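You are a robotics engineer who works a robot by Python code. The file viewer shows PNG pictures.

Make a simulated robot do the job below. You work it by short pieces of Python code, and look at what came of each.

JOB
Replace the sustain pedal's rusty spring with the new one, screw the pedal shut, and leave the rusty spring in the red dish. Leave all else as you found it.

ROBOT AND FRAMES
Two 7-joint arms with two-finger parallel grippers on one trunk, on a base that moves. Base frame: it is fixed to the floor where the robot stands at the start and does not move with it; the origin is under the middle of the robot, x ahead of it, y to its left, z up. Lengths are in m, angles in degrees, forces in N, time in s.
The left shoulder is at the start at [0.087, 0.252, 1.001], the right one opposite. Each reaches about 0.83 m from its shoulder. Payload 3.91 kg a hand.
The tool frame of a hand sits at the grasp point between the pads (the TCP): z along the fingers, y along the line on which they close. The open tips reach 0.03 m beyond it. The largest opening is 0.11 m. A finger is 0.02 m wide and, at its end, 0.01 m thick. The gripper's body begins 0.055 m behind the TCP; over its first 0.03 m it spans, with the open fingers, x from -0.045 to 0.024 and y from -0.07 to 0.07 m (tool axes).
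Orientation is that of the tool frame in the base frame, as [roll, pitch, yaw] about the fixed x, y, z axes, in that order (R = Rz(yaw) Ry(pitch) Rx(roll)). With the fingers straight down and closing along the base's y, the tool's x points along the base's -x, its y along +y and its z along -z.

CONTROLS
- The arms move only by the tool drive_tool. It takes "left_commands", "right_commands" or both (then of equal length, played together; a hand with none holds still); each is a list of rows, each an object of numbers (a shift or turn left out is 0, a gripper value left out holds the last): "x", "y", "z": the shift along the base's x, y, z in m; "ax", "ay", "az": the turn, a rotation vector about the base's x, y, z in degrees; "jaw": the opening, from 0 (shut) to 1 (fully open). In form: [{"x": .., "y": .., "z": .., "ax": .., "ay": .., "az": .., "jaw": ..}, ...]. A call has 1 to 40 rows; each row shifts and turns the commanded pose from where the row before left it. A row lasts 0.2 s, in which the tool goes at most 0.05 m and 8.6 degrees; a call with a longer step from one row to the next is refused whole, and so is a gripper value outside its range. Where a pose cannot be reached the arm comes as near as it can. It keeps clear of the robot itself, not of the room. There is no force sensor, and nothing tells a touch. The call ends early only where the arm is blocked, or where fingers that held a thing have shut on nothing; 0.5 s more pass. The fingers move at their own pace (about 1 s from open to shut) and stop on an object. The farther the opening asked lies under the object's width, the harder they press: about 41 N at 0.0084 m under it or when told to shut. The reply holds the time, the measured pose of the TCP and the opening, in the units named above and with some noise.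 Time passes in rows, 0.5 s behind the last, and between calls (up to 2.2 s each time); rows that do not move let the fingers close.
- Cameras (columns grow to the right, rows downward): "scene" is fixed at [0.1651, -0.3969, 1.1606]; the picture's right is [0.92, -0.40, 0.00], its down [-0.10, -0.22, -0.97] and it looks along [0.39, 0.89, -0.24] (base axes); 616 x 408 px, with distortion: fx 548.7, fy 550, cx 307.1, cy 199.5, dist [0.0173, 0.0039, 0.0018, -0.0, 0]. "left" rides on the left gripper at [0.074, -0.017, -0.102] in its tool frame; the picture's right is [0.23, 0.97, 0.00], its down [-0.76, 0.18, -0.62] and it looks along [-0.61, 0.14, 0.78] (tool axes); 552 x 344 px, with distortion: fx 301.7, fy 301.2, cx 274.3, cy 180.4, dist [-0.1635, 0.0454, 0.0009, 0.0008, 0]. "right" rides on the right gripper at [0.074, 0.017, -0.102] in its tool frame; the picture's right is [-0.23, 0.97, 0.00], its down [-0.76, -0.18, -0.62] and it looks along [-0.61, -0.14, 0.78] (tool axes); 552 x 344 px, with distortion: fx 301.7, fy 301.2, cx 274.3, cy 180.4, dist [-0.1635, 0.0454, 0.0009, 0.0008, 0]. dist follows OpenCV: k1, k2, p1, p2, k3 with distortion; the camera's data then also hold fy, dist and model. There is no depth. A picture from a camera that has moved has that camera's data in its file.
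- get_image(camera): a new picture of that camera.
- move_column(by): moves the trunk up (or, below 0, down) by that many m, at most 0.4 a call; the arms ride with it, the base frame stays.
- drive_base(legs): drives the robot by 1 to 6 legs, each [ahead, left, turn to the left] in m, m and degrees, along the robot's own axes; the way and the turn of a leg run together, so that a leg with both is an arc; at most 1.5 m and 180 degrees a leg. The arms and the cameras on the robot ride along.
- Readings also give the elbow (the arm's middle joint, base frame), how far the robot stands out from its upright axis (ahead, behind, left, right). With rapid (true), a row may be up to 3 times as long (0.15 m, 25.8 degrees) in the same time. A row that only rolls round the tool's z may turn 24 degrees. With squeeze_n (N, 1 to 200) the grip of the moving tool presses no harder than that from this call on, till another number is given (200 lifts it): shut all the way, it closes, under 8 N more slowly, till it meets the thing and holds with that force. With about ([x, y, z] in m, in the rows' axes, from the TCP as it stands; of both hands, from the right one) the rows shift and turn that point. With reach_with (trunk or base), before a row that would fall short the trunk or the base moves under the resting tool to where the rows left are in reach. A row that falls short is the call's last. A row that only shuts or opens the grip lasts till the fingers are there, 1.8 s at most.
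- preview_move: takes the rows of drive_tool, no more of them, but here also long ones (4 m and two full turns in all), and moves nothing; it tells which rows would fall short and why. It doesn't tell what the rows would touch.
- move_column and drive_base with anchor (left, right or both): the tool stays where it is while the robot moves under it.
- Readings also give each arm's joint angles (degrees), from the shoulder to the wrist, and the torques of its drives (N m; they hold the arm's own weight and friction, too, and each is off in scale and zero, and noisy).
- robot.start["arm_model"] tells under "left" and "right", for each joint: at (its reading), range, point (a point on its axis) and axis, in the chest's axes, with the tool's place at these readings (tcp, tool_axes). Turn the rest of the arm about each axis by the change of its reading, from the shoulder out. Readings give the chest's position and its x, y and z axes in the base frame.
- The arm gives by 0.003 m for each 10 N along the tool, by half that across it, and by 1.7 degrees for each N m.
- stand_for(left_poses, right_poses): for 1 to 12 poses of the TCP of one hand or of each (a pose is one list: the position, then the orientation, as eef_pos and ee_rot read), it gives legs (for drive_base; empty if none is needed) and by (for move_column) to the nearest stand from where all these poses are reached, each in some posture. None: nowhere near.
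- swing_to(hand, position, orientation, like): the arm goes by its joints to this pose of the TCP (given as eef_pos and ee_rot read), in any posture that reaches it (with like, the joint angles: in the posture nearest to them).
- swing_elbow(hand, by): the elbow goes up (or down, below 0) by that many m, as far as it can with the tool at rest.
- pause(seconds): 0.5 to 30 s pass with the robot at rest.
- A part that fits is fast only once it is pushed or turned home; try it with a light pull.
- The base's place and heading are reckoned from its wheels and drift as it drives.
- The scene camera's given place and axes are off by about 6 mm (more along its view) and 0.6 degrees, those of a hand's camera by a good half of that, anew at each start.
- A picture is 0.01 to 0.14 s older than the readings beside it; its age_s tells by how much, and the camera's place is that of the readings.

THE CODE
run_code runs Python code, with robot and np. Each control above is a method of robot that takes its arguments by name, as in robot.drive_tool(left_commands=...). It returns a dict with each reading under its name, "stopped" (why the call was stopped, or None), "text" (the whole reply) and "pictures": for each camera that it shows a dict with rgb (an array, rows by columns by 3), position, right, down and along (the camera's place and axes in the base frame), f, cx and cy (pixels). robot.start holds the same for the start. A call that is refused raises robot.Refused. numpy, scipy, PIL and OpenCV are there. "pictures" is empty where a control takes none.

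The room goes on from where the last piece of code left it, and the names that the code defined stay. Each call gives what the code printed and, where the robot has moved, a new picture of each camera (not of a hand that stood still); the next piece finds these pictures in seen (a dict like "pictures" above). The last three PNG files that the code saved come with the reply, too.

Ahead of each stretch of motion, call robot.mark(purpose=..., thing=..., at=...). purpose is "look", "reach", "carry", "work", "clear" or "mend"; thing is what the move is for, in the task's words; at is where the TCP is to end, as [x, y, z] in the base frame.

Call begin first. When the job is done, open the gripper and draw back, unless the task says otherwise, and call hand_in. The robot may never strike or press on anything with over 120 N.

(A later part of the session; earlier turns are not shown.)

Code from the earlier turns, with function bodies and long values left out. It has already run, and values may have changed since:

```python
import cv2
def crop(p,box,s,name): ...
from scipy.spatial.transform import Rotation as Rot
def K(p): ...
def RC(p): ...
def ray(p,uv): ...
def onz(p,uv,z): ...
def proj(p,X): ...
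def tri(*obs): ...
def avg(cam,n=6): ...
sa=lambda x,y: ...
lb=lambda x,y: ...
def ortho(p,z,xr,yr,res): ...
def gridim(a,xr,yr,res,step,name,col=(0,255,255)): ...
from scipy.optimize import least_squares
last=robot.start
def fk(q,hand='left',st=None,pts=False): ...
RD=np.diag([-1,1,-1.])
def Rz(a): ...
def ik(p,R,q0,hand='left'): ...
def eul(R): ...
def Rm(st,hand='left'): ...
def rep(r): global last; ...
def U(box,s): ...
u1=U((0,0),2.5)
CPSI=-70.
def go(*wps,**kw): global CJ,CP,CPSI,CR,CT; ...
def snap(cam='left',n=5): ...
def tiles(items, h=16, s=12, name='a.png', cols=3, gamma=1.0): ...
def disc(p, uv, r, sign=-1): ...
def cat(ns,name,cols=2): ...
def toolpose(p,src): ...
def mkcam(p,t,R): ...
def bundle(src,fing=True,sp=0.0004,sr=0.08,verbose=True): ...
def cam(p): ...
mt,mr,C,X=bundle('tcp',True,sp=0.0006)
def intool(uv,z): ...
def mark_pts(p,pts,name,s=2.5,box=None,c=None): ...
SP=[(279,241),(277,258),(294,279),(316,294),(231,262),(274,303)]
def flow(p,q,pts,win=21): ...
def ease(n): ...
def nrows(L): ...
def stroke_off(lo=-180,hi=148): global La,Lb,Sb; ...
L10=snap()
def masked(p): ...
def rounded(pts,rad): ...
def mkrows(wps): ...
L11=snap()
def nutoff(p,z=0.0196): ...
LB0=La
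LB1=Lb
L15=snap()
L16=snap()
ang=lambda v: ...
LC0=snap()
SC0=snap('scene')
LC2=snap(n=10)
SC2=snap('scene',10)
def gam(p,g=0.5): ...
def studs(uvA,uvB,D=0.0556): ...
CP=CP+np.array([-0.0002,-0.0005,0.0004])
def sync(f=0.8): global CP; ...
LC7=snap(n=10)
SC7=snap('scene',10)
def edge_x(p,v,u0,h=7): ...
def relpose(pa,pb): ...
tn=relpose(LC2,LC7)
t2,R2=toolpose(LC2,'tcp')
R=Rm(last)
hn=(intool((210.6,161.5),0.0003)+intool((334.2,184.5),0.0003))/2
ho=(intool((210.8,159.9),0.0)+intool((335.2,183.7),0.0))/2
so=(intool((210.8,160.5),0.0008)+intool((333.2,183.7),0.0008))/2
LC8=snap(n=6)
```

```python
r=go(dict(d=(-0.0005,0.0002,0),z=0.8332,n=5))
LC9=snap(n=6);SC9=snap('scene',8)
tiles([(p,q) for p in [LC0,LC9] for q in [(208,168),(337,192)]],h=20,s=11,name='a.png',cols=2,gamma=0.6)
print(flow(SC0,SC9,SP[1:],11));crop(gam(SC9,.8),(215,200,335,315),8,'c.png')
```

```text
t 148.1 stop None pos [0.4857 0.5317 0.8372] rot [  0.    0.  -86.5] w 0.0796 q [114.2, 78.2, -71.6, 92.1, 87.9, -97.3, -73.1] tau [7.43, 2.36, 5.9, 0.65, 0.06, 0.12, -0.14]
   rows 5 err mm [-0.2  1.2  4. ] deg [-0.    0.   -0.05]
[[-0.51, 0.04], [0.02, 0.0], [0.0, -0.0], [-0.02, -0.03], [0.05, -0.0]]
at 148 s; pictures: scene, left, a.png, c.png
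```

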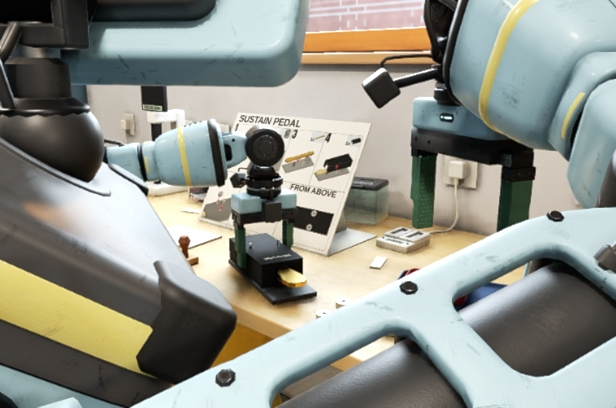

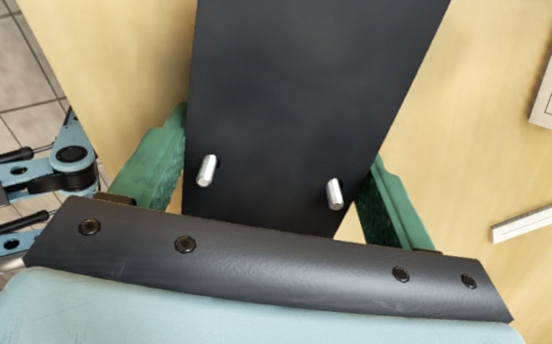

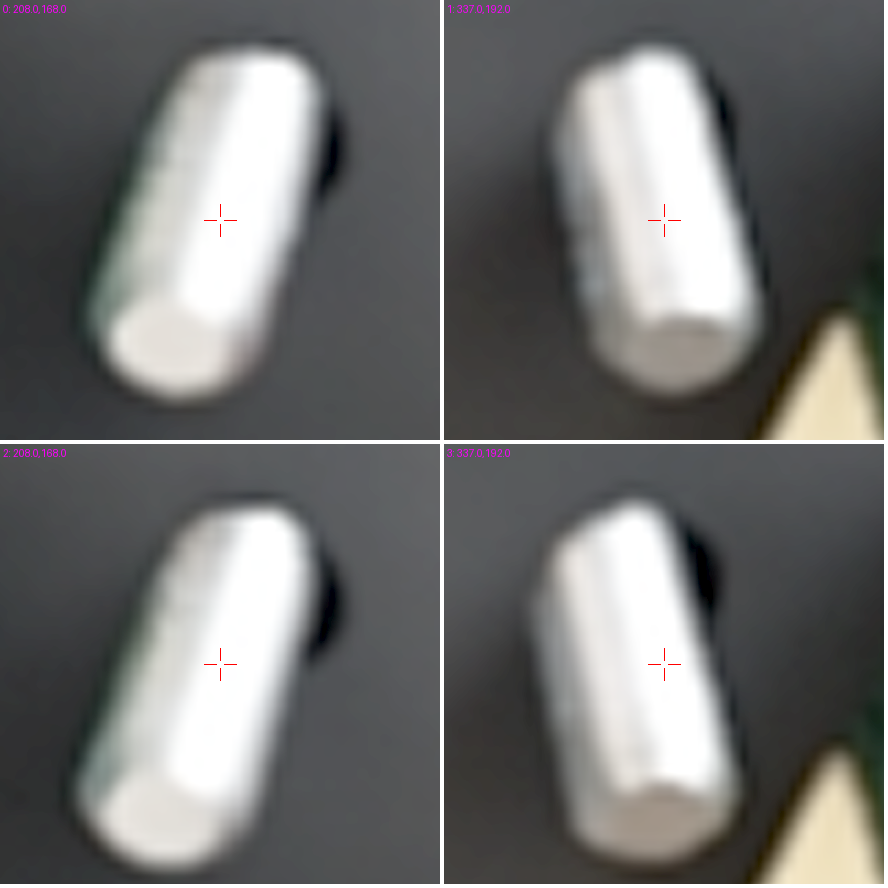

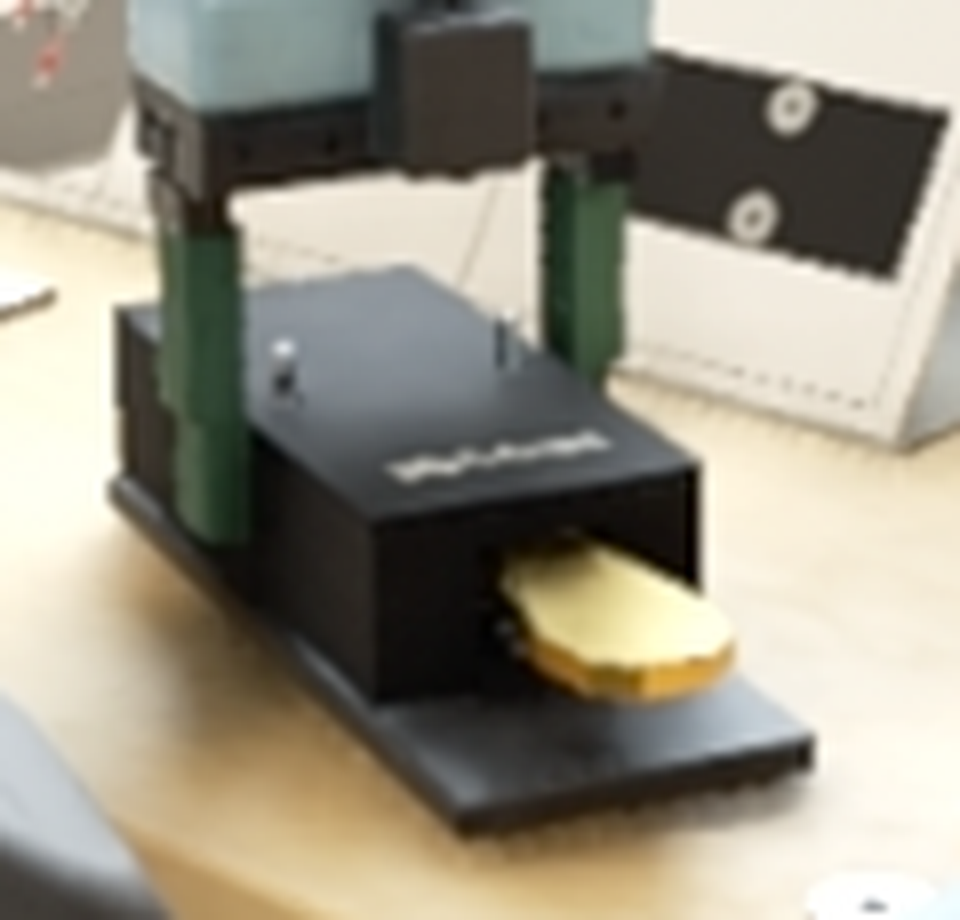

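```python
robot.mark(purpose='clear',thing='cover of the sustain pedal',at=[0.4857,0.531,0.885])
go(dict(z=0.8368),dict(w=0.098));LC10=snap(n=8)
robot.mark(purpose='reach',thing='thumb nut of the sustain pedal',at=[0.5554,0.3415,0.8145])
go(dict(z=0.885,v=0.025),dict(p=(0.5554,0.3415,0.838),via=[(0.4859,0.5305,0.902),(0.5554,0.3415,0.895)],r=0.04,psi=25,w=0.038))
La=snap(n=6);crop(La,(0,0,552,344),2.5,'a.png')
tiles([(LC10,(203,181.7)),(LC10,(337,205.8))],h=12,s=16,name='b.png',cols=2)
```

```text
t 148.8 stop None pos [0.4857 0.5316 0.8372] rot [  0.    0.  -86.5] w 0.0977 q [114.1, 78.3, -71.5, 92.3, 87.9, -97.3, -73.0] tau [9.98, 4.21, 7.55, 0.51, 0.02, -0.07, -0.1]
   rows 2 err mm [-0.2  1.1  0.4] deg [-0.    0.   -0.05]
t 152.8 stop None pos [0.5558 0.3409 0.838 ] rot [-0.2 -0.1 25. ] w 0.0375 q [116.2, 54.8, -71.8, 95.1, 85.2, -100.6, 64.0] tau [14.69, 2.25, 7.28, 1.17, -0.02, 0.03, -0.1]
   rows 17 err mm [ 0.4 -0.6  0. ] deg [-0.14 -0.18 -0.  ]
at 153 s; pictures: scene, left, a.png, b.png
```

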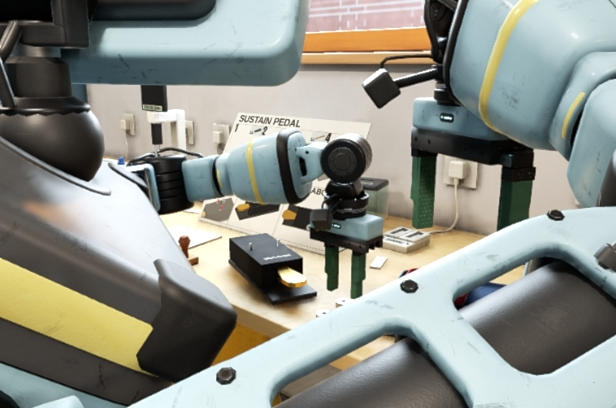

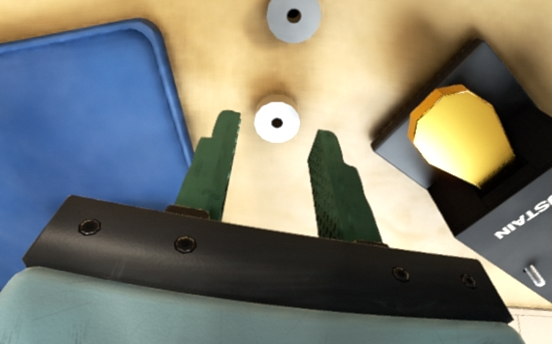

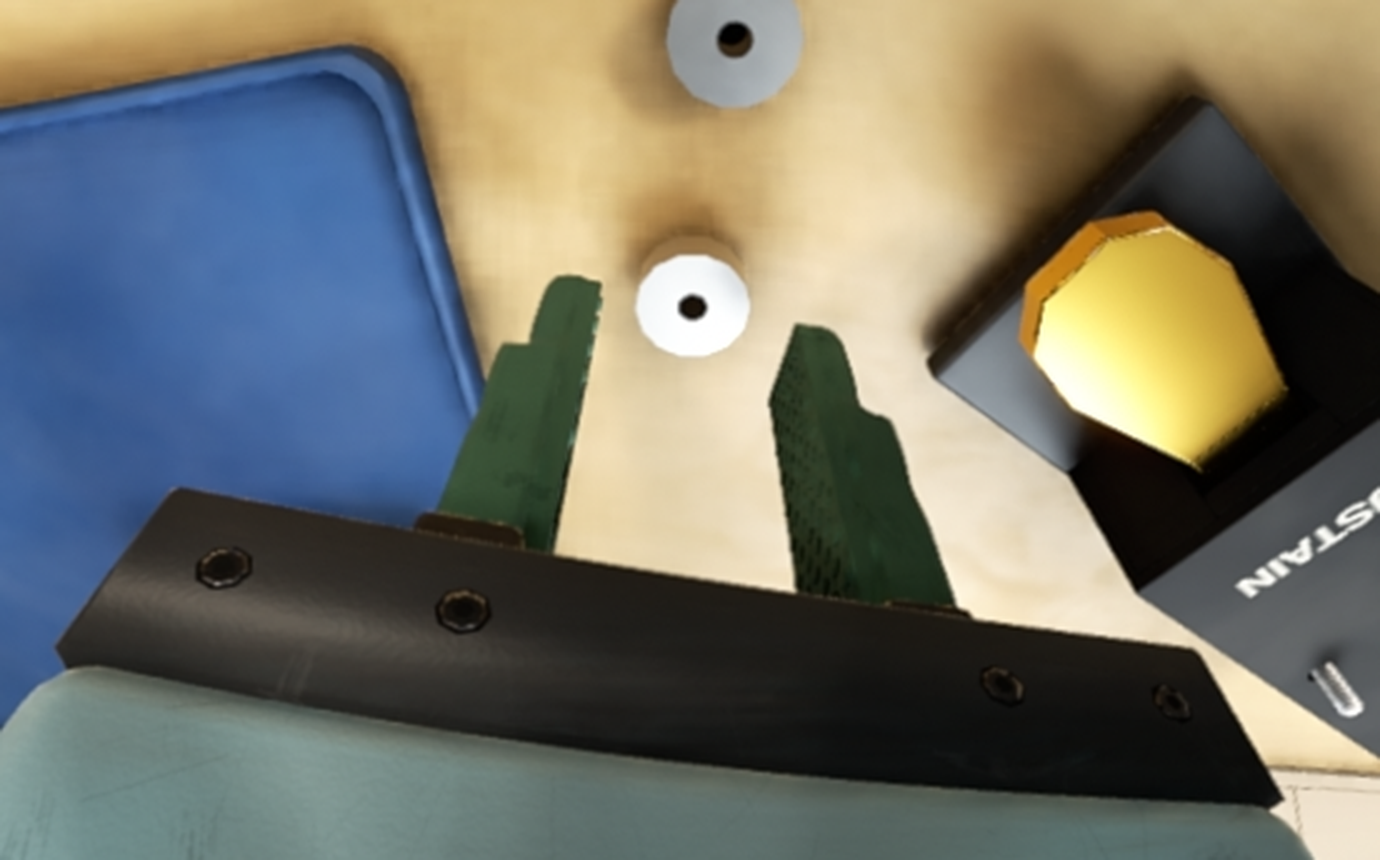

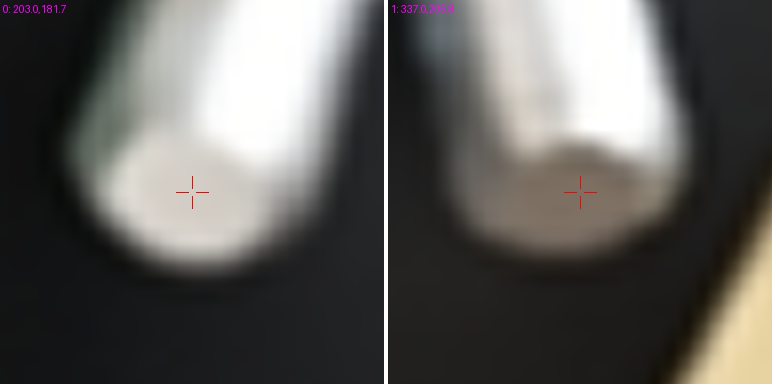

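```python
def hole(p,uv,h=9):
    for it in range(2):
        u_,v_=int(round(uv[0])),int(round(uv[1]));g=p['rgb'][v_-h:v_+h+1,u_-h:u_+h+1].astype(float).mean(2)
        rim=np.median(np.r_[g[0],g[-1],g[:,0],g[:,-1]]);lo=np.percentile(g,8);w=np.clip(((rim-g)/(rim-lo)-0.25)/0.5,0,1);yy,xx=np.mgrid[-h:h+1,-h:h+1]
        uv=(u_+(w*xx).sum()/w.sum(),v_+(w*yy).sum()/w.sum())
    return np.array(uv)
h0=hole(La,(276.5,122.5));W=onz(cam(La),h0,0.795);WA=onz(cam(La),u1(735,39),0.795);print(h0,W,WA,tri((cam(La),h0),(cam(L16),hole(L16,(276,117)))))
m,an=studs((202.8,181.8),(335.9,206.4));t,R=toolpose(LC10,'tcp');SB=t+R@intool((335.9,206.4),m[2]);SA=t+R@intool((202.8,181.8),m[2]);print(SA,SB)
go(dict(p=(W[0],W[1],0.8147),v=0.012),dict(w=0),squeeze_n=25);Lb=snap(n=6);h1=hole(Lb,(275.4,148));zt=last['left_eef_pos'][2]-0.795;NT=intool(h1,zt);print(h1,NT)
robot.mark(purpose='carry',thing='thumb nut of the sustain pedal',at=[SB[0],SB[1],0.873])
go(dict(p=(SB[0],SB[1],0.905),via=[(W[0],W[1],0.905)],r=0.045,psi=153),dict(n=1))
Lc=snap(n=8);Sc=snap('scene',8);print(hole(Lc,(275.4,148)));mark_pts(Lc,[SA,SB,SB-[0,0,0.013],SA-[0,0,0.013]],'a.png',s=7,box=(200,70,360,220));crop(gam(Lc,.7),(0,0,552,344),2.5,'b.png')
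```

```text
[276.6097 122.4925] [0.5543 0.3404 0.795 ] [0.5066 0.3126 0.795 ] (array([0.5548, 0.3403, 0.7952]), [0.0005, 0.0005])
[0.457  0.5274 0.8491] [0.5126 0.53   0.8491]
t 154.3 stop None pos [0.5544 0.3392 0.8162] rot [-0.1 -0.1 25. ] w 0.0234 q [114.1, 55.1, -73.5, 95.7, 84.1, -97.6, 64.3] tau [15.08, 2.13, 7.77, 1.55, 0.04, 0.07, -0.12]
   rows 3 err mm [ 0.1 -1.2  1.5] deg [-0.05 -0.13 -0.  ]
[274.4682 149.4463] [-0.002  -0.      0.0212]
t 158.3 stop None pos [0.5125 0.5299 0.904 ] rot [  0.    0.1 153.1] w 0.0234 q [120.9, 71.6, -66.9, 84.1, 86.4, -108.1, 164.7] tau [12.25, 1.38, 6.96, 1.15, -0.01, -0.03, -0.09]
   rows 18 err mm [-0.1 -0.1 -1. ] deg [-0.05 -0.09  0.1 ]
[274.4981 149.382 ]
at 158 s; pictures: scene, left, a.png, b.png
```

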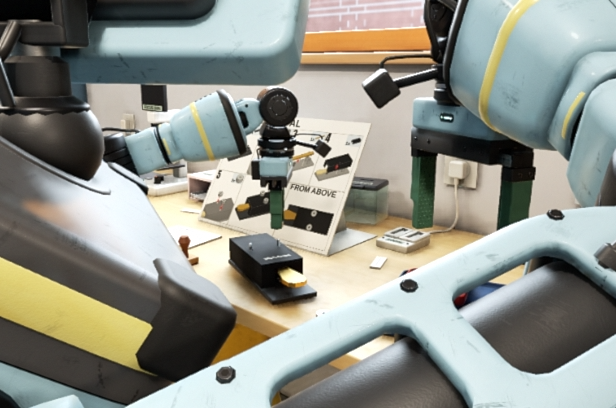

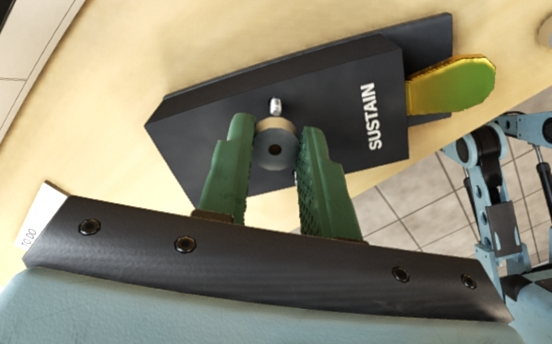

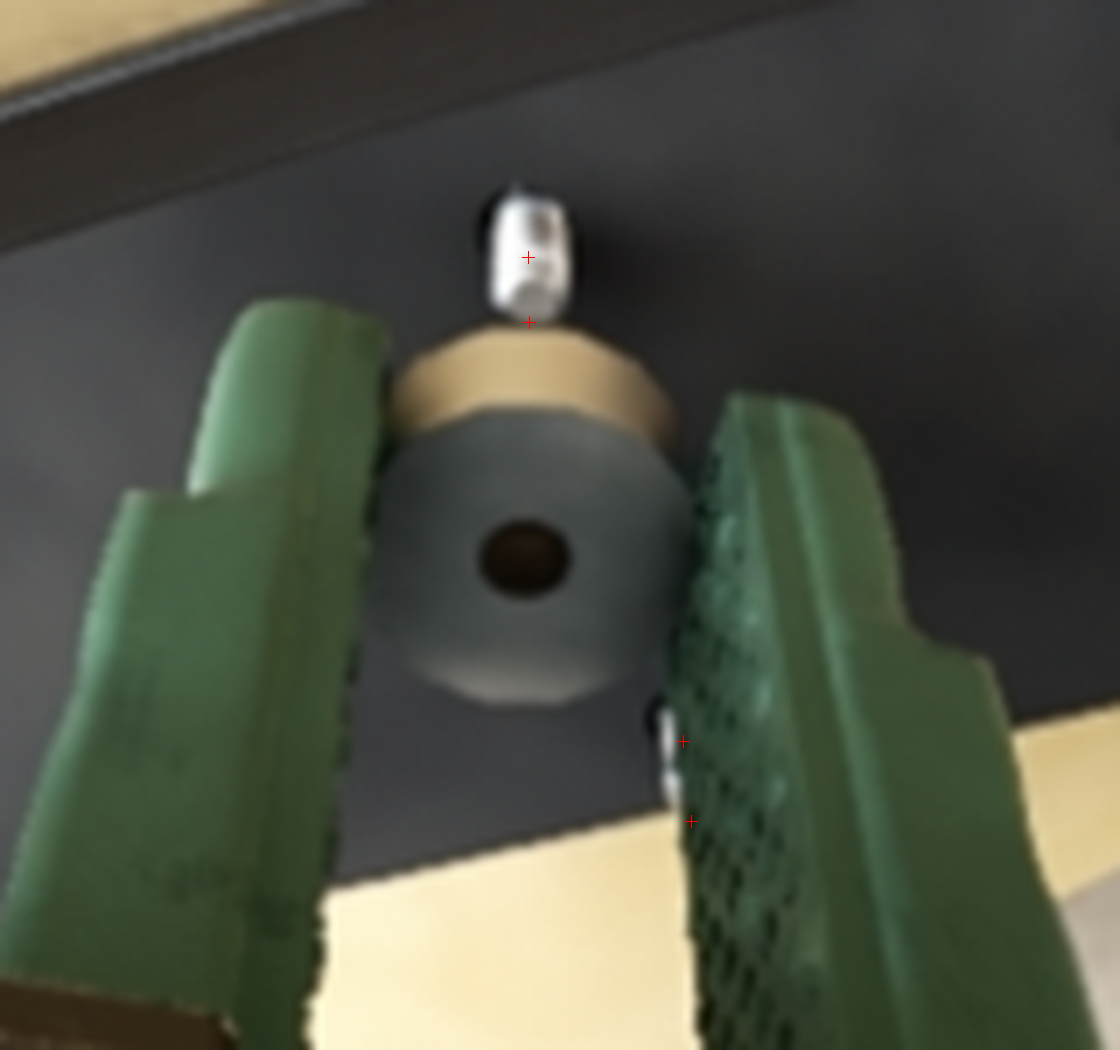

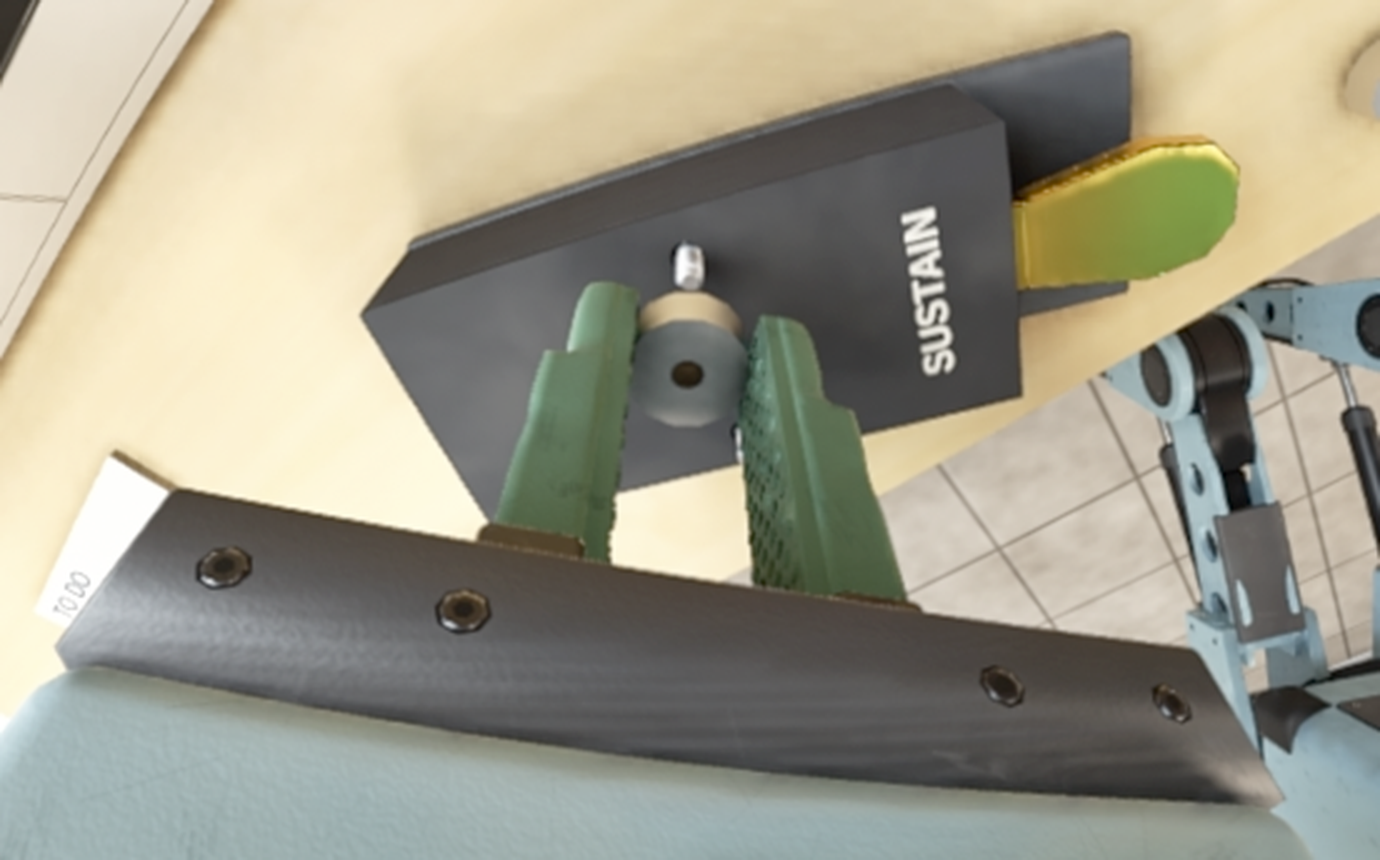

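```python
def pnp(p,obs,verbose=True):
    # model points (old world coords) -> tool frame
    t,R=toolpose(p,'tcp');Wm=np.array([o[0] for o in obs]);uv=np.array([o[1] for o in obs])
    def f(x):
        R2=Rot.from_rotvec(x[3:]).as_matrix()@R;c=mkcam(p,t+x[:3]+R2@mt,R2@mr)
        return np.r_[((proj(c,Wm)-uv)/0.4).ravel(),x[:3]/0.004,x[3:5]/np.radians(0.12),x[5]/np.radians(0.4)]
    s=least_squares(f,np.zeros(6),x_scale=0.001);R2=Rot.from_rotvec(s.x[3:]).as_matrix()@R
    if verbose: print('corr',(s.x[:3]*1000).round(2),np.degrees(s.x[3:]).round(2),'res',(s.fun[:2*len(obs)]*.4).round(1))
    return t+s.x[:3],R2
X['cBR']=X['cBL']+X['cFR']-X['cFL']
for k in ['cFL','cFR','cBL','cBR']: X[k][2]=0.8352
TB=X['B']-[0,0,0.0012];TA=X['A']-[0,0,0.0012]
obs=[(TB,(275.4,112.1)),(X['cFL'],u1(1023,396)),(X['cFR'],u1(1005,121)),(X['cBR'],u1(359,315)),(X['bFL'],u1(1129,293))]
t,R=pnp(Lc,obs);st=R.T@(TB-t);print(st,intool((275.4,112.1),st[2]))
tiles([(Lc,o[1]) for o in obs],h=10,s=14,cols=5,gamma=.7)
crop(gam(Lb,.8),(0,0,552,344),2.5,'b.png')
print(hole(LB1,(275.4,148)),hole(L10,(275.4,148)),hole(L15,(275.4,146)))
tiles([(p,hole(p,(275,148))) for p in [L11,L15,Lb,L10,LB1,Lc]],h=38,s=6,name='c.png',gamma=.7)
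```

```text
corr [-0.25 -2.47  0.96] [ 0.11 -0.02  0.14] res [-0.2 -0.9  0.9  0.5  0.1  0.7 -0.1  0.4 -0.8 -0.7]
[ 0.002  -0.0005  0.0563] [ 0.0014 -0.0002  0.0563]
[275.3749 147.6576] [275.1824 147.6787] [275.5284 145.646 ]
at 158 s; pictures: a.png, b.png, c.png
```

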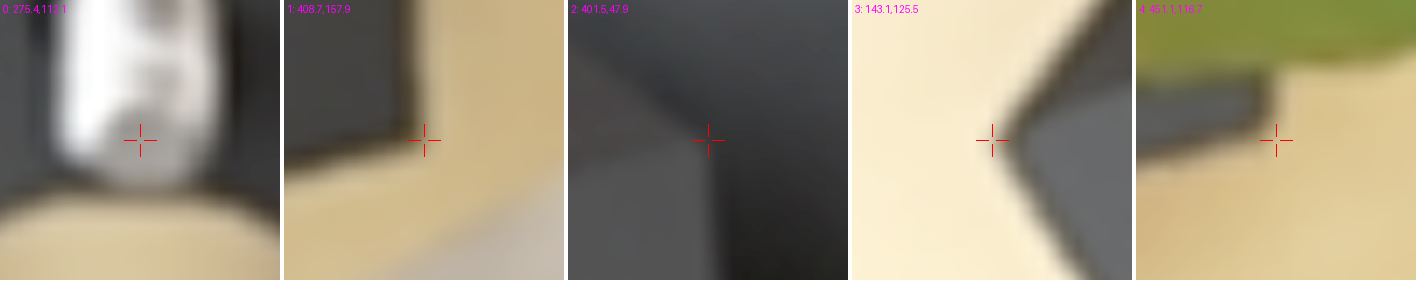

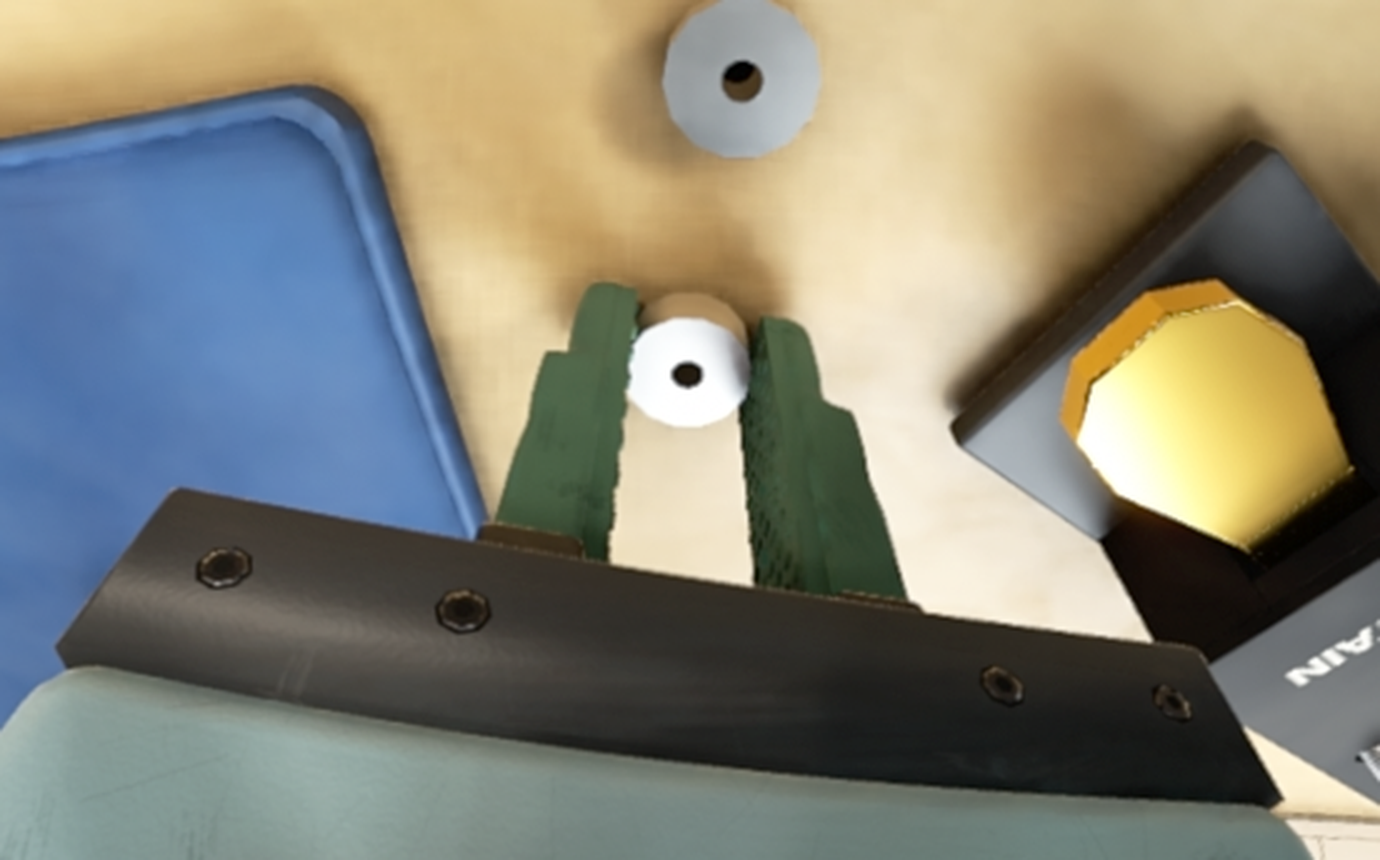

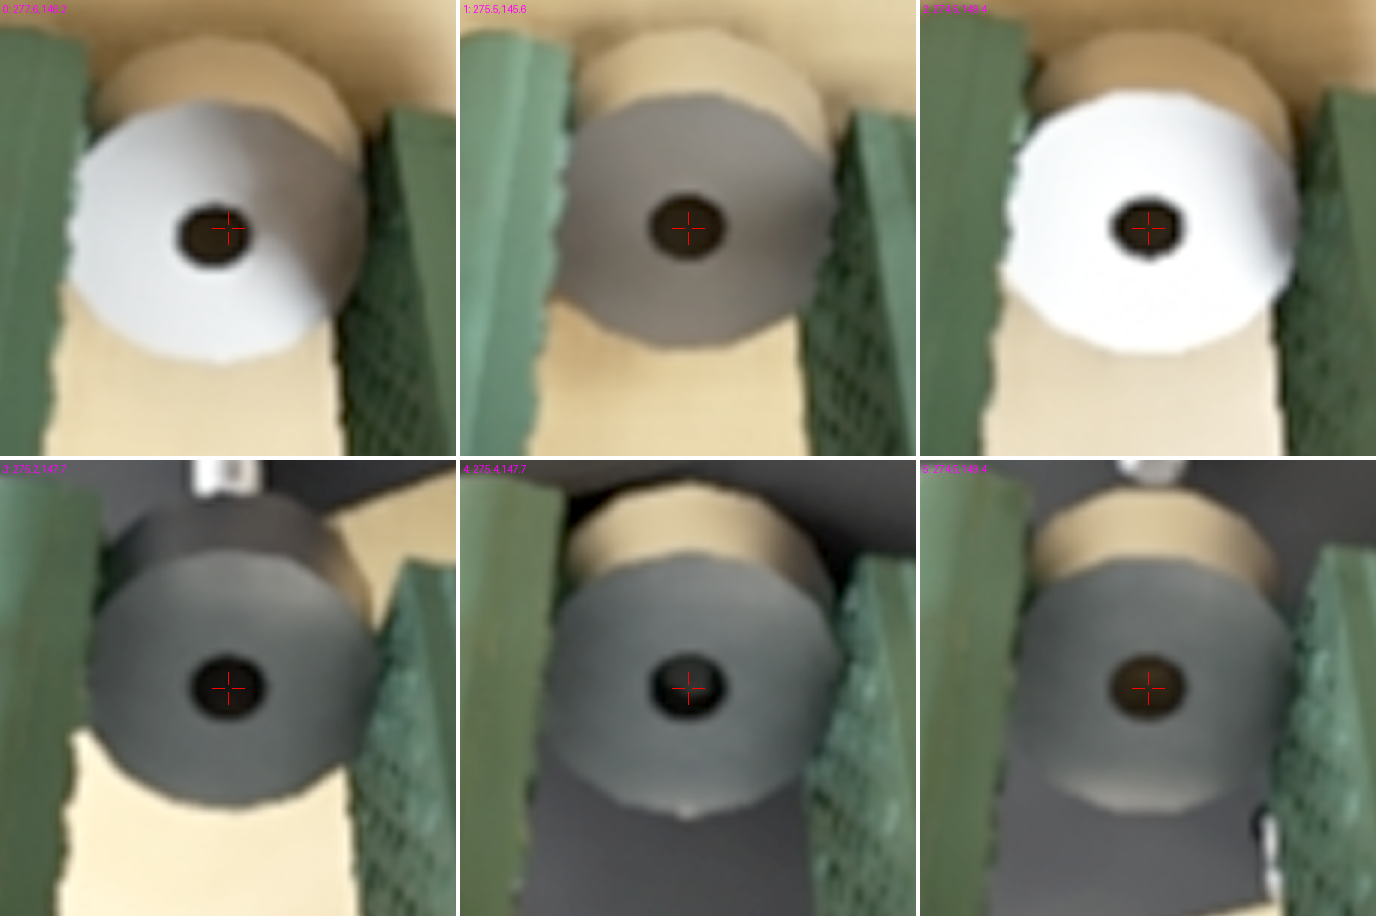

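```python
mz,_=studs(u1(742.5,80),h1,D=np.linalg.norm(W-WA));print(mz);mz2,_=studs(u1(1273,150),u1(958,444),D=0.0828);print(mz2[2]-0.0037)
NT=intool((274.5,149.4),0.0208);ST=np.array([0.0015,-0.0002,0.0563]);t,R=toolpose(Lc,'tcp');d=R@(ST-NT);print(NT,d)
robot.mark(purpose='work',thing='thumb nut of the sustain pedal',at=[0.5139,0.5294,0.871])
tg=t+d
r=go(dict(p=(tg[0],tg[1],0.8875),v=0.008),dict(n=1))
Ld=snap(n=8);fl=np.array(flow(Lc,Ld,[o[1] for o in obs[1:]]+[(451.5,13),(371,116)],15));print(fl)
# relative pose from the same features
feat=[o[1] for o in obs[1:]]+[(451.5,13),(371,116)];zs=[0.8352,0.8352,0.8352,0.7907,0.787,0.8352]
t0,R0_=pnp(Lc,obs,False);c0=mkcam(Lc,t0+R0_@mt,R0_@mr);FW=[onz(c0,q,z) for q,z in zip(feat,zs)];TBw=onz(c0,(275.4,112.3),TB[2])
t1,R1=toolpose(Ld,'tcp');pred=proj(mkcam(Ld,t1+(t0-t)+R1@mt,R1@mr),FW)
def flow0(p,q,pts,init,win=15):
    a=cv2.cvtColor(p['rgb'],cv2.COLOR_RGB2GRAY);b=cv2.cvtColor(q['rgb'],cv2.COLOR_RGB2GRAY)
    o,s,e=cv2.calcOpticalFlowPyrLK(a,b,np.array(pts,np.float32).reshape(-1,1,2),np.array(init,np.float32).reshape(-1,1,2),winSize=(win,win),maxLevel=0,flags=cv2.OPTFLOW_USE_INITIAL_FLOW);return o[:,0].astype(float)
uv=flow0(Lc,Ld,feat,pred);t1,R1=pnp(Ld,list(zip(FW,uv)));print('stud in tool',R1.T@(TBw-t1),'nut',NT)
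tiles([(Ld,q) for q in uv],h=10,s=10,cols=6,gamma=.7)
```

```text
[ 0.0264 -0.0021  0.0198]
0.022499999999999666
[-0.0017 -0.0001  0.0208] [ 0.003  -0.0014 -0.0355]
t 159.3 stop None pos [0.5139 0.5273 0.8877] rot [  0.    0.1 153. ] w 0.0234 q [118.7, 71.7, -67.3, 84.6, 86.1, -105.6, 164.9] tau [11.95, 2.1, 7.15, 1.01, -0.04, 0.05, -0.16]
   rows 4 err mm [-1.6 -1.2  0.2] deg [-0.05 -0.09  0.  ]
[[  5.6   18.69]
 [  7.06  13.35]
 [-10.61  17.96]
 [  6.24  14.48]
 [  8.87   9.25]
 [  1.53   0.38]]
corr [ 0.98 -2.1  -0.21] [ 0.01 -0.14  0.27] res [-0.3 -0.3  0.2  0.9 -0.3 -0.1  0.5 -0.8 -0.   0.1 -0.  -0.3]
stud in tool [-0.0021 -0.0011  0.0389] nut [-0.0017 -0.0001  0.0208]
at 159 s; pictures: scene, left, a.png
```

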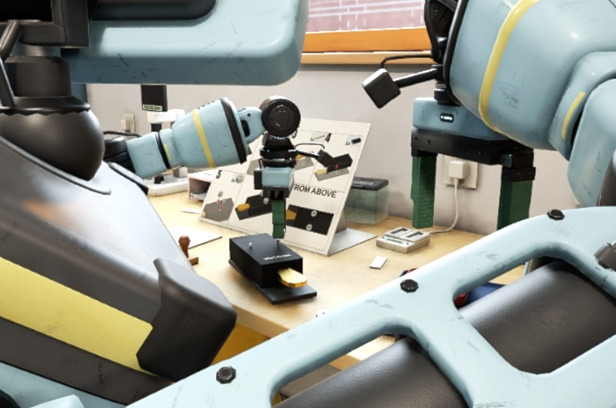

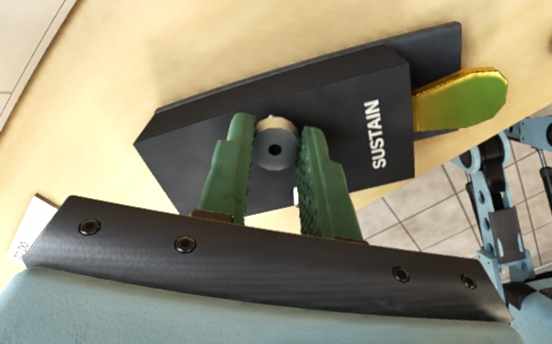

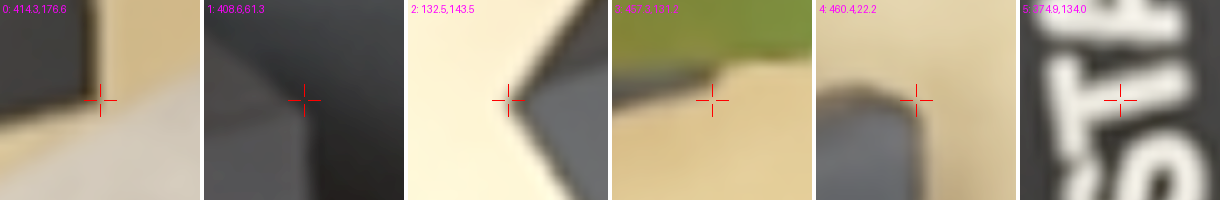

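```python
def where(p,ref=None):
    t1,R1=toolpose(p,'tcp');pred=proj(mkcam(p,t1+OFF+R1@mt,R1@mr),FW)
    uv=flow0(REF,p,feat,pred);t1,R1=pnp(p,list(zip(FW,uv)));s=R1.T@(TBw-t1);print('stud in tool',s,'nut',NT);return s
REF=Lc;OFF=t0-t;del feat[3],FW[3]
r=go(dict(d=(-0.0007,0.0005,-0.0015)),dict(z=0.881,n=4))
Le=snap(n=6);where(Le);print(hole(Le,(274.5,149.4)))
tiles([(p,(275,145)) for p in [Ld,Le]],h=38,s=7,name='c.png',gamma=.7,cols=2)
```

```text
t 160.6 stop None pos [0.5152 0.5286 0.8815] rot [  0.    0.1 153. ] w 0.0234 q [118.0, 71.8, -67.4, 84.7, 86.0, -104.8, 164.8] tau [11.75, 2.77, 7.11, 1.01, 0.09, 0.09, -0.15]
   rows 5 err mm [ 0.4 -0.4  0.5] deg [-0.05 -0.09  0.  ]
corr [-0.04 -2.65 -0.07] [ 0.09 -0.09  0.15] res [-0.1 -0.4  0.4  0.8 -0.2  0.2 -0.2 -0.2  0.  -0.5]
stud in tool [-0.002  -0.0003  0.0328] nut [-0.0017 -0.0001  0.0208]
[274.4423 149.3596]
at 161 s; pictures: scene, left, c.png
```

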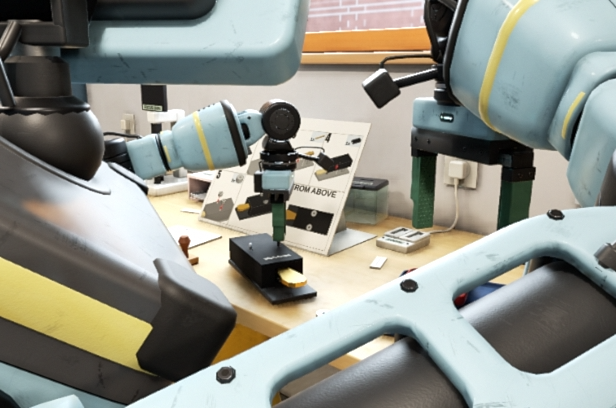

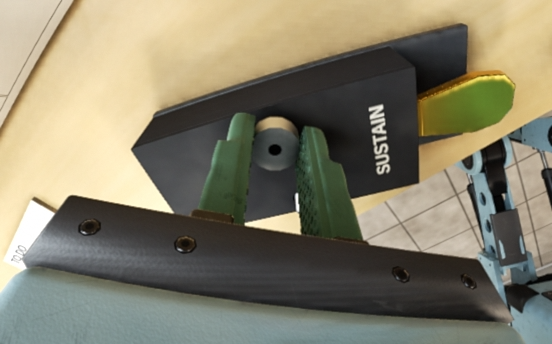

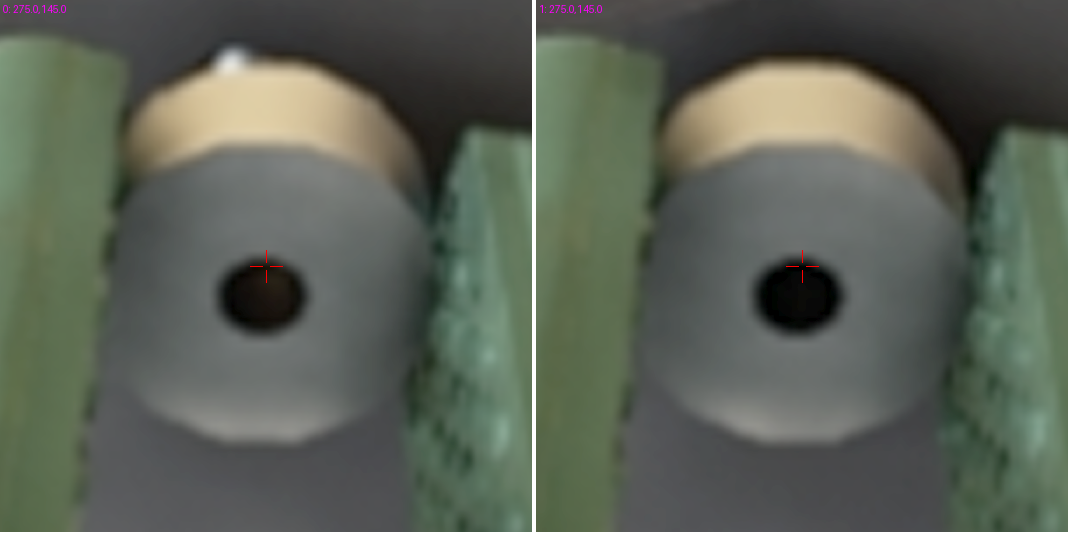

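```python
r=go(dict(z=0.8718,n=4))
Lf=snap(n=6);s=where(Lf);print(hole(Lf,(274.5,149.4)))
```

```text
t 161.7 stop None pos [0.5166 0.5268 0.8746] rot [ -0.1   0.2 153. ] w 0.0223 q [117.0, 72.1, -67.5, 85.0, 85.9, -103.6, 164.8] tau [10.15, 3.6, 5.7, 0.93, 0.08, -0.39, -0.09]
   rows 4 err mm [ 1.8 -2.2  2.8] deg [-0.   -0.22  0.  ]
corr [-1.12 -1.2  -0.33] [ 0.09 -0.13  0.12] res [-0.1 -0.5  0.4  1.  -0.3  0.1 -0.1 -0.3 -0.  -0.5]
stud in tool [-0.0025 -0.0004  0.0256] nut [-0.0017 -0.0001  0.0208]
[273.9436 151.0973]
at 162 s; pictures: scene, left
```

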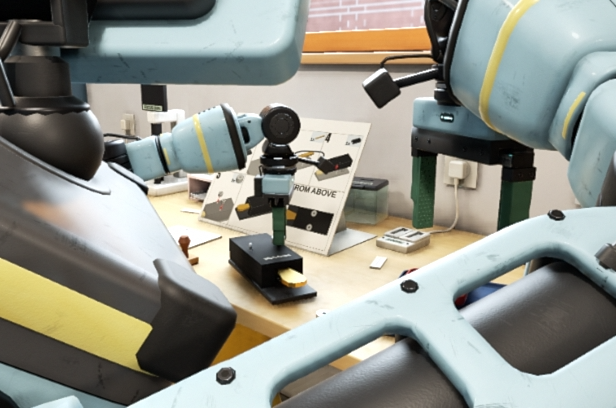

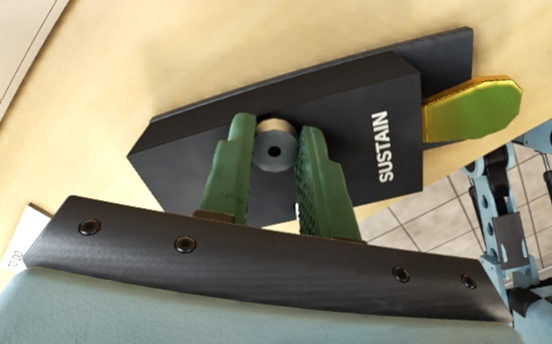

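```python
def turn(psi1,center,ecc,z1,a=23.0,**kw):
    n=nrows(abs(psi1-CPSI)/a);w=[];z0=CP[2];p0=CP.copy()
    for s in ease(n):
        ps=CPSI+(psi1-CPSI)*s;p=np.r_[center[:2],z0+(z1-z0)*s]-Rz(ps)@RD@np.r_[ecc[:2],0];w.append(dict(p=p,psi=ps,a=24))
    return go(*w,**kw)
CB=np.array([0.5134,0.5294])
try: r=turn(-177,CB,(-0.0024,-0.0001),0.8722)
except robot.Refused as e:
    print(e); r=turn(-177,CB,(-0.0024,-0.0001),0.8722,a=8.55)
Lg=snap(n=6);Sg=snap('scene',8);print(hole(Lg,(274.5,150)),flow(Sc,Sg,SP[2:],11))
tiles([(p,(275,145)) for p in [Le,Lf,Lg]],h=38,s=6,name='c.png',gamma=.7)
```

```text
t 165.3 stop None pos [0.516  0.5303 0.8737] rot [  -0.1   -0.2 -177. ] w 0.0223 q [119.9, 72.1, -71.6, 84.4, 86.8, -103.0, -165.3] tau [10.53, 0.12, 6.33, 2.07, 0.59, 0.46, -0.13]
   rows 16 err mm [0.2 0.9 1.5] deg [ 0.09  0.2  -0.  ]
[274.1466 151.3954] [[0.19, -0.08], [0.09, -0.02], [0.02, 0.02], [-0.31, 0.08]]
at 165 s; pictures: scene, left, c.png
```

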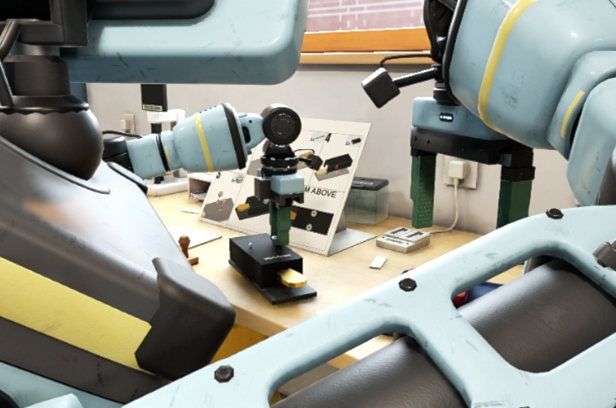

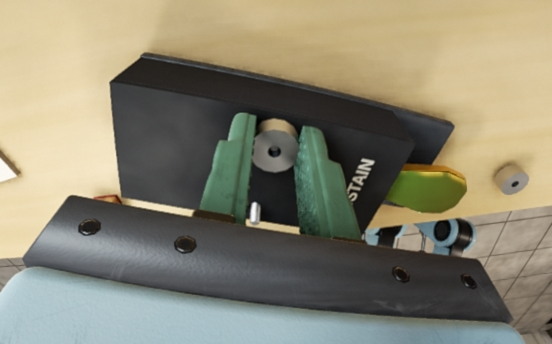

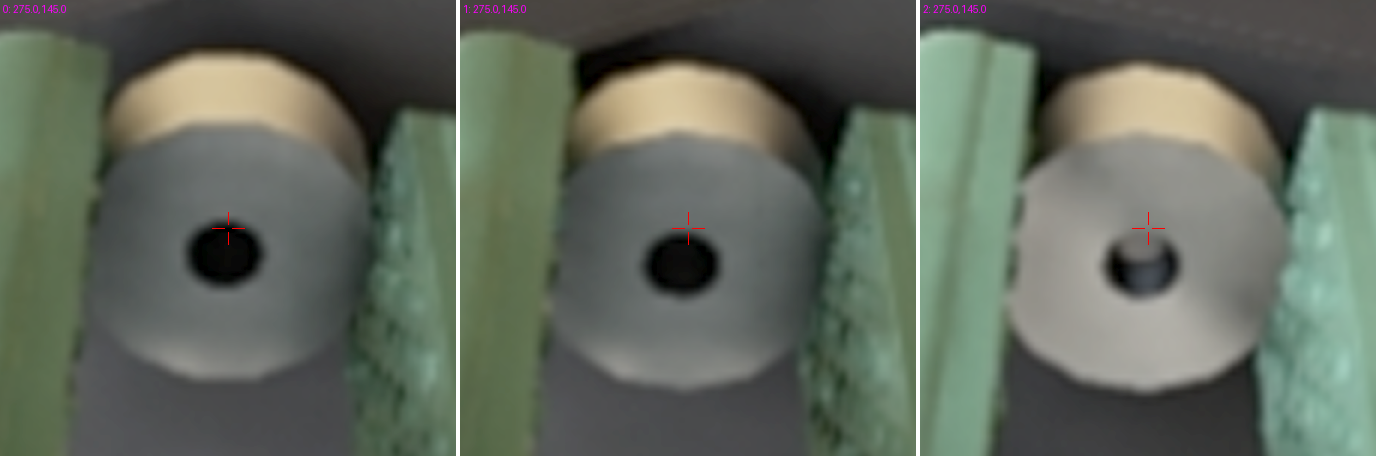

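```python
CB=np.array([0.5136,0.5295])
go(dict(z=0.873),dict(w=0.034),dict(p=(CB[0],CB[1],0.8722),psi=153,a=23.5));Lh=snap();h=hole(Lh,(275,148));o=intool(h,0.0196);t,R=toolpose(Lh,'tcp');print(h,o,t+R@o)
go(dict(w=0),dict(psi=-177,a=23.5,z=0.8711));Li=snap();Si=snap('scene');print(flow(Sc,Si,SP[2:],11))
go(dict(w=0.034),dict(psi=153,a=23.5,z=0.8713));Lj=snap();h=hole(Lj,(275,148));o=intool(h,0.0196);t,R=toolpose(Lj,'tcp');print(h,o,t+R@o)
tiles([(p,(275,145)) for p in [Lh,Li,Lj]],h=38,s=6,name='c.png',gamma=.7)
```

```text
t 169.5 stop None pos [0.5139 0.5285 0.8715] rot [  0.2  -0.3 153.1] w 0.0343 q [118.9, 72.4, -70.6, 84.8, 86.9, -102.9, 165.0] tau [11.55, 1.7, 6.98, 1.01, -0.02, -0.07, -0.12]
   rows 18 err mm [ 0.3 -1.  -0.7] deg [-0.04  0.36  0.1 ]
[274.5763 151.4884] [-0.0022  0.0001  0.0196] [0.5118 0.5294 0.8519]
t 173.7 stop None pos [0.5132 0.5275 0.8689] rot [  -0.2   -0.3 -177.2] w 0.0227 q [117.2, 72.6, -69.0, 85.3, 86.3, -102.9, -165.2] tau [10.9, 1.23, 6.74, 1.15, 0.0, 0.64, -0.16]
   rows 17 err mm [-0.4 -2.  -2.2] deg [ 0.18  0.31 -0.2 ]
[[0.1, -0.01], [0.09, -0.02], [0.03, -0.01], [-0.12, -0.03]]
t 177.8 stop None pos [0.515  0.5275 0.87  ] rot [  0.1  -0.2 153.3] w 0.0342 q [117.9, 72.2, -69.6, 84.9, 86.4, -102.8, 165.1] tau [11.62, 3.09, 7.13, 1.37, 0.03, 0.04, -0.16]
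   rows 17 err mm [ 1.4 -2.  -1.3] deg [0.   0.22 0.3 ]
[274.1501 152.6187] [-0.0028  0.      0.0196] [0.5124 0.5288 0.8504]
at 178 s; pictures: scene, left, c.png
```

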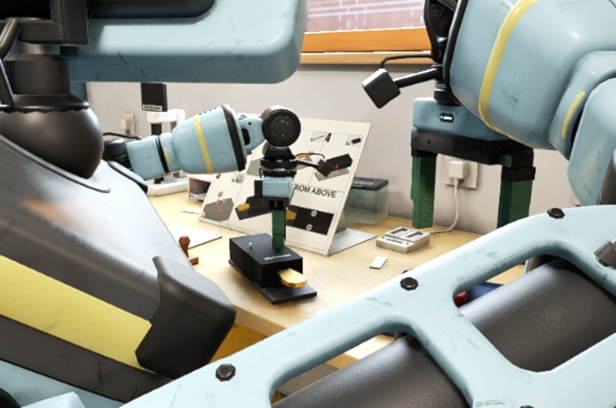

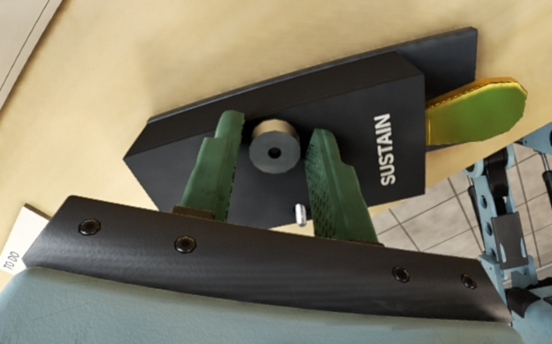

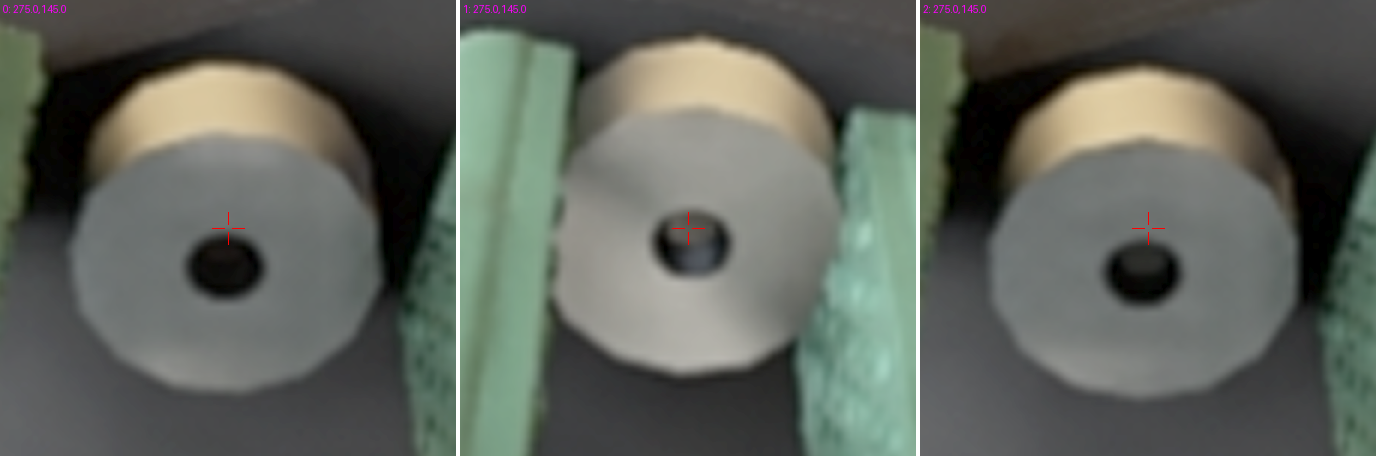

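```python
s=where(Lj);o=intool(h,s[2]-0.0012-0.001);print(o)
sync(0.85);t,R=toolpose(Lj,'tcp');tg=t+R@np.array([o[0],o[1]-0.0001,o[2]-0.0196]);print(tg)
go(dict(p=tg),dict(w=0),dict(psi=-110,a=23.5,z=tg[2]-0.0008),squeeze_n=20);Lk=snap();Sk=snap('scene');print(flow(Sc,Sk,SP[2:],11))
tiles([(p,(275,145)) for p in [LB0,Lj,Lk]],h=38,s=6,name='c.png',gamma=.7)
```

```text
corr [ 0.01 -1.62  0.12] [ 0.1  -0.09  0.14] res [-0.  -0.2  0.3  0.8 -0.2  0.1 -0.3 -0.3  0.1 -0.5]
stud in tool [-0.0017 -0.0005  0.0215] nut [-0.0017 -0.0001  0.0208]
[-0.0026 -0.      0.0193]
[0.5127 0.5288 0.8703]
t 181.8 stop None pos [0.5137 0.5287 0.8697] rot [   0.1   -0.2 -109.9] w 0.0226 q [118.3, 72.8, -70.4, 85.2, 86.8, -102.2, -98.3] tau [9.5, 3.09, 6.32, 1.86, 0.52, -0.71, -0.15]
   rows 15 err mm [ 1.  -0.1  0.2] deg [-0.22 -0.03  0.1 ]
[[0.05, -0.17], [0.09, -0.01], [0.06, -0.02], [-0.11, -0.01]]
at 182 s; pictures: scene, left, c.png
```

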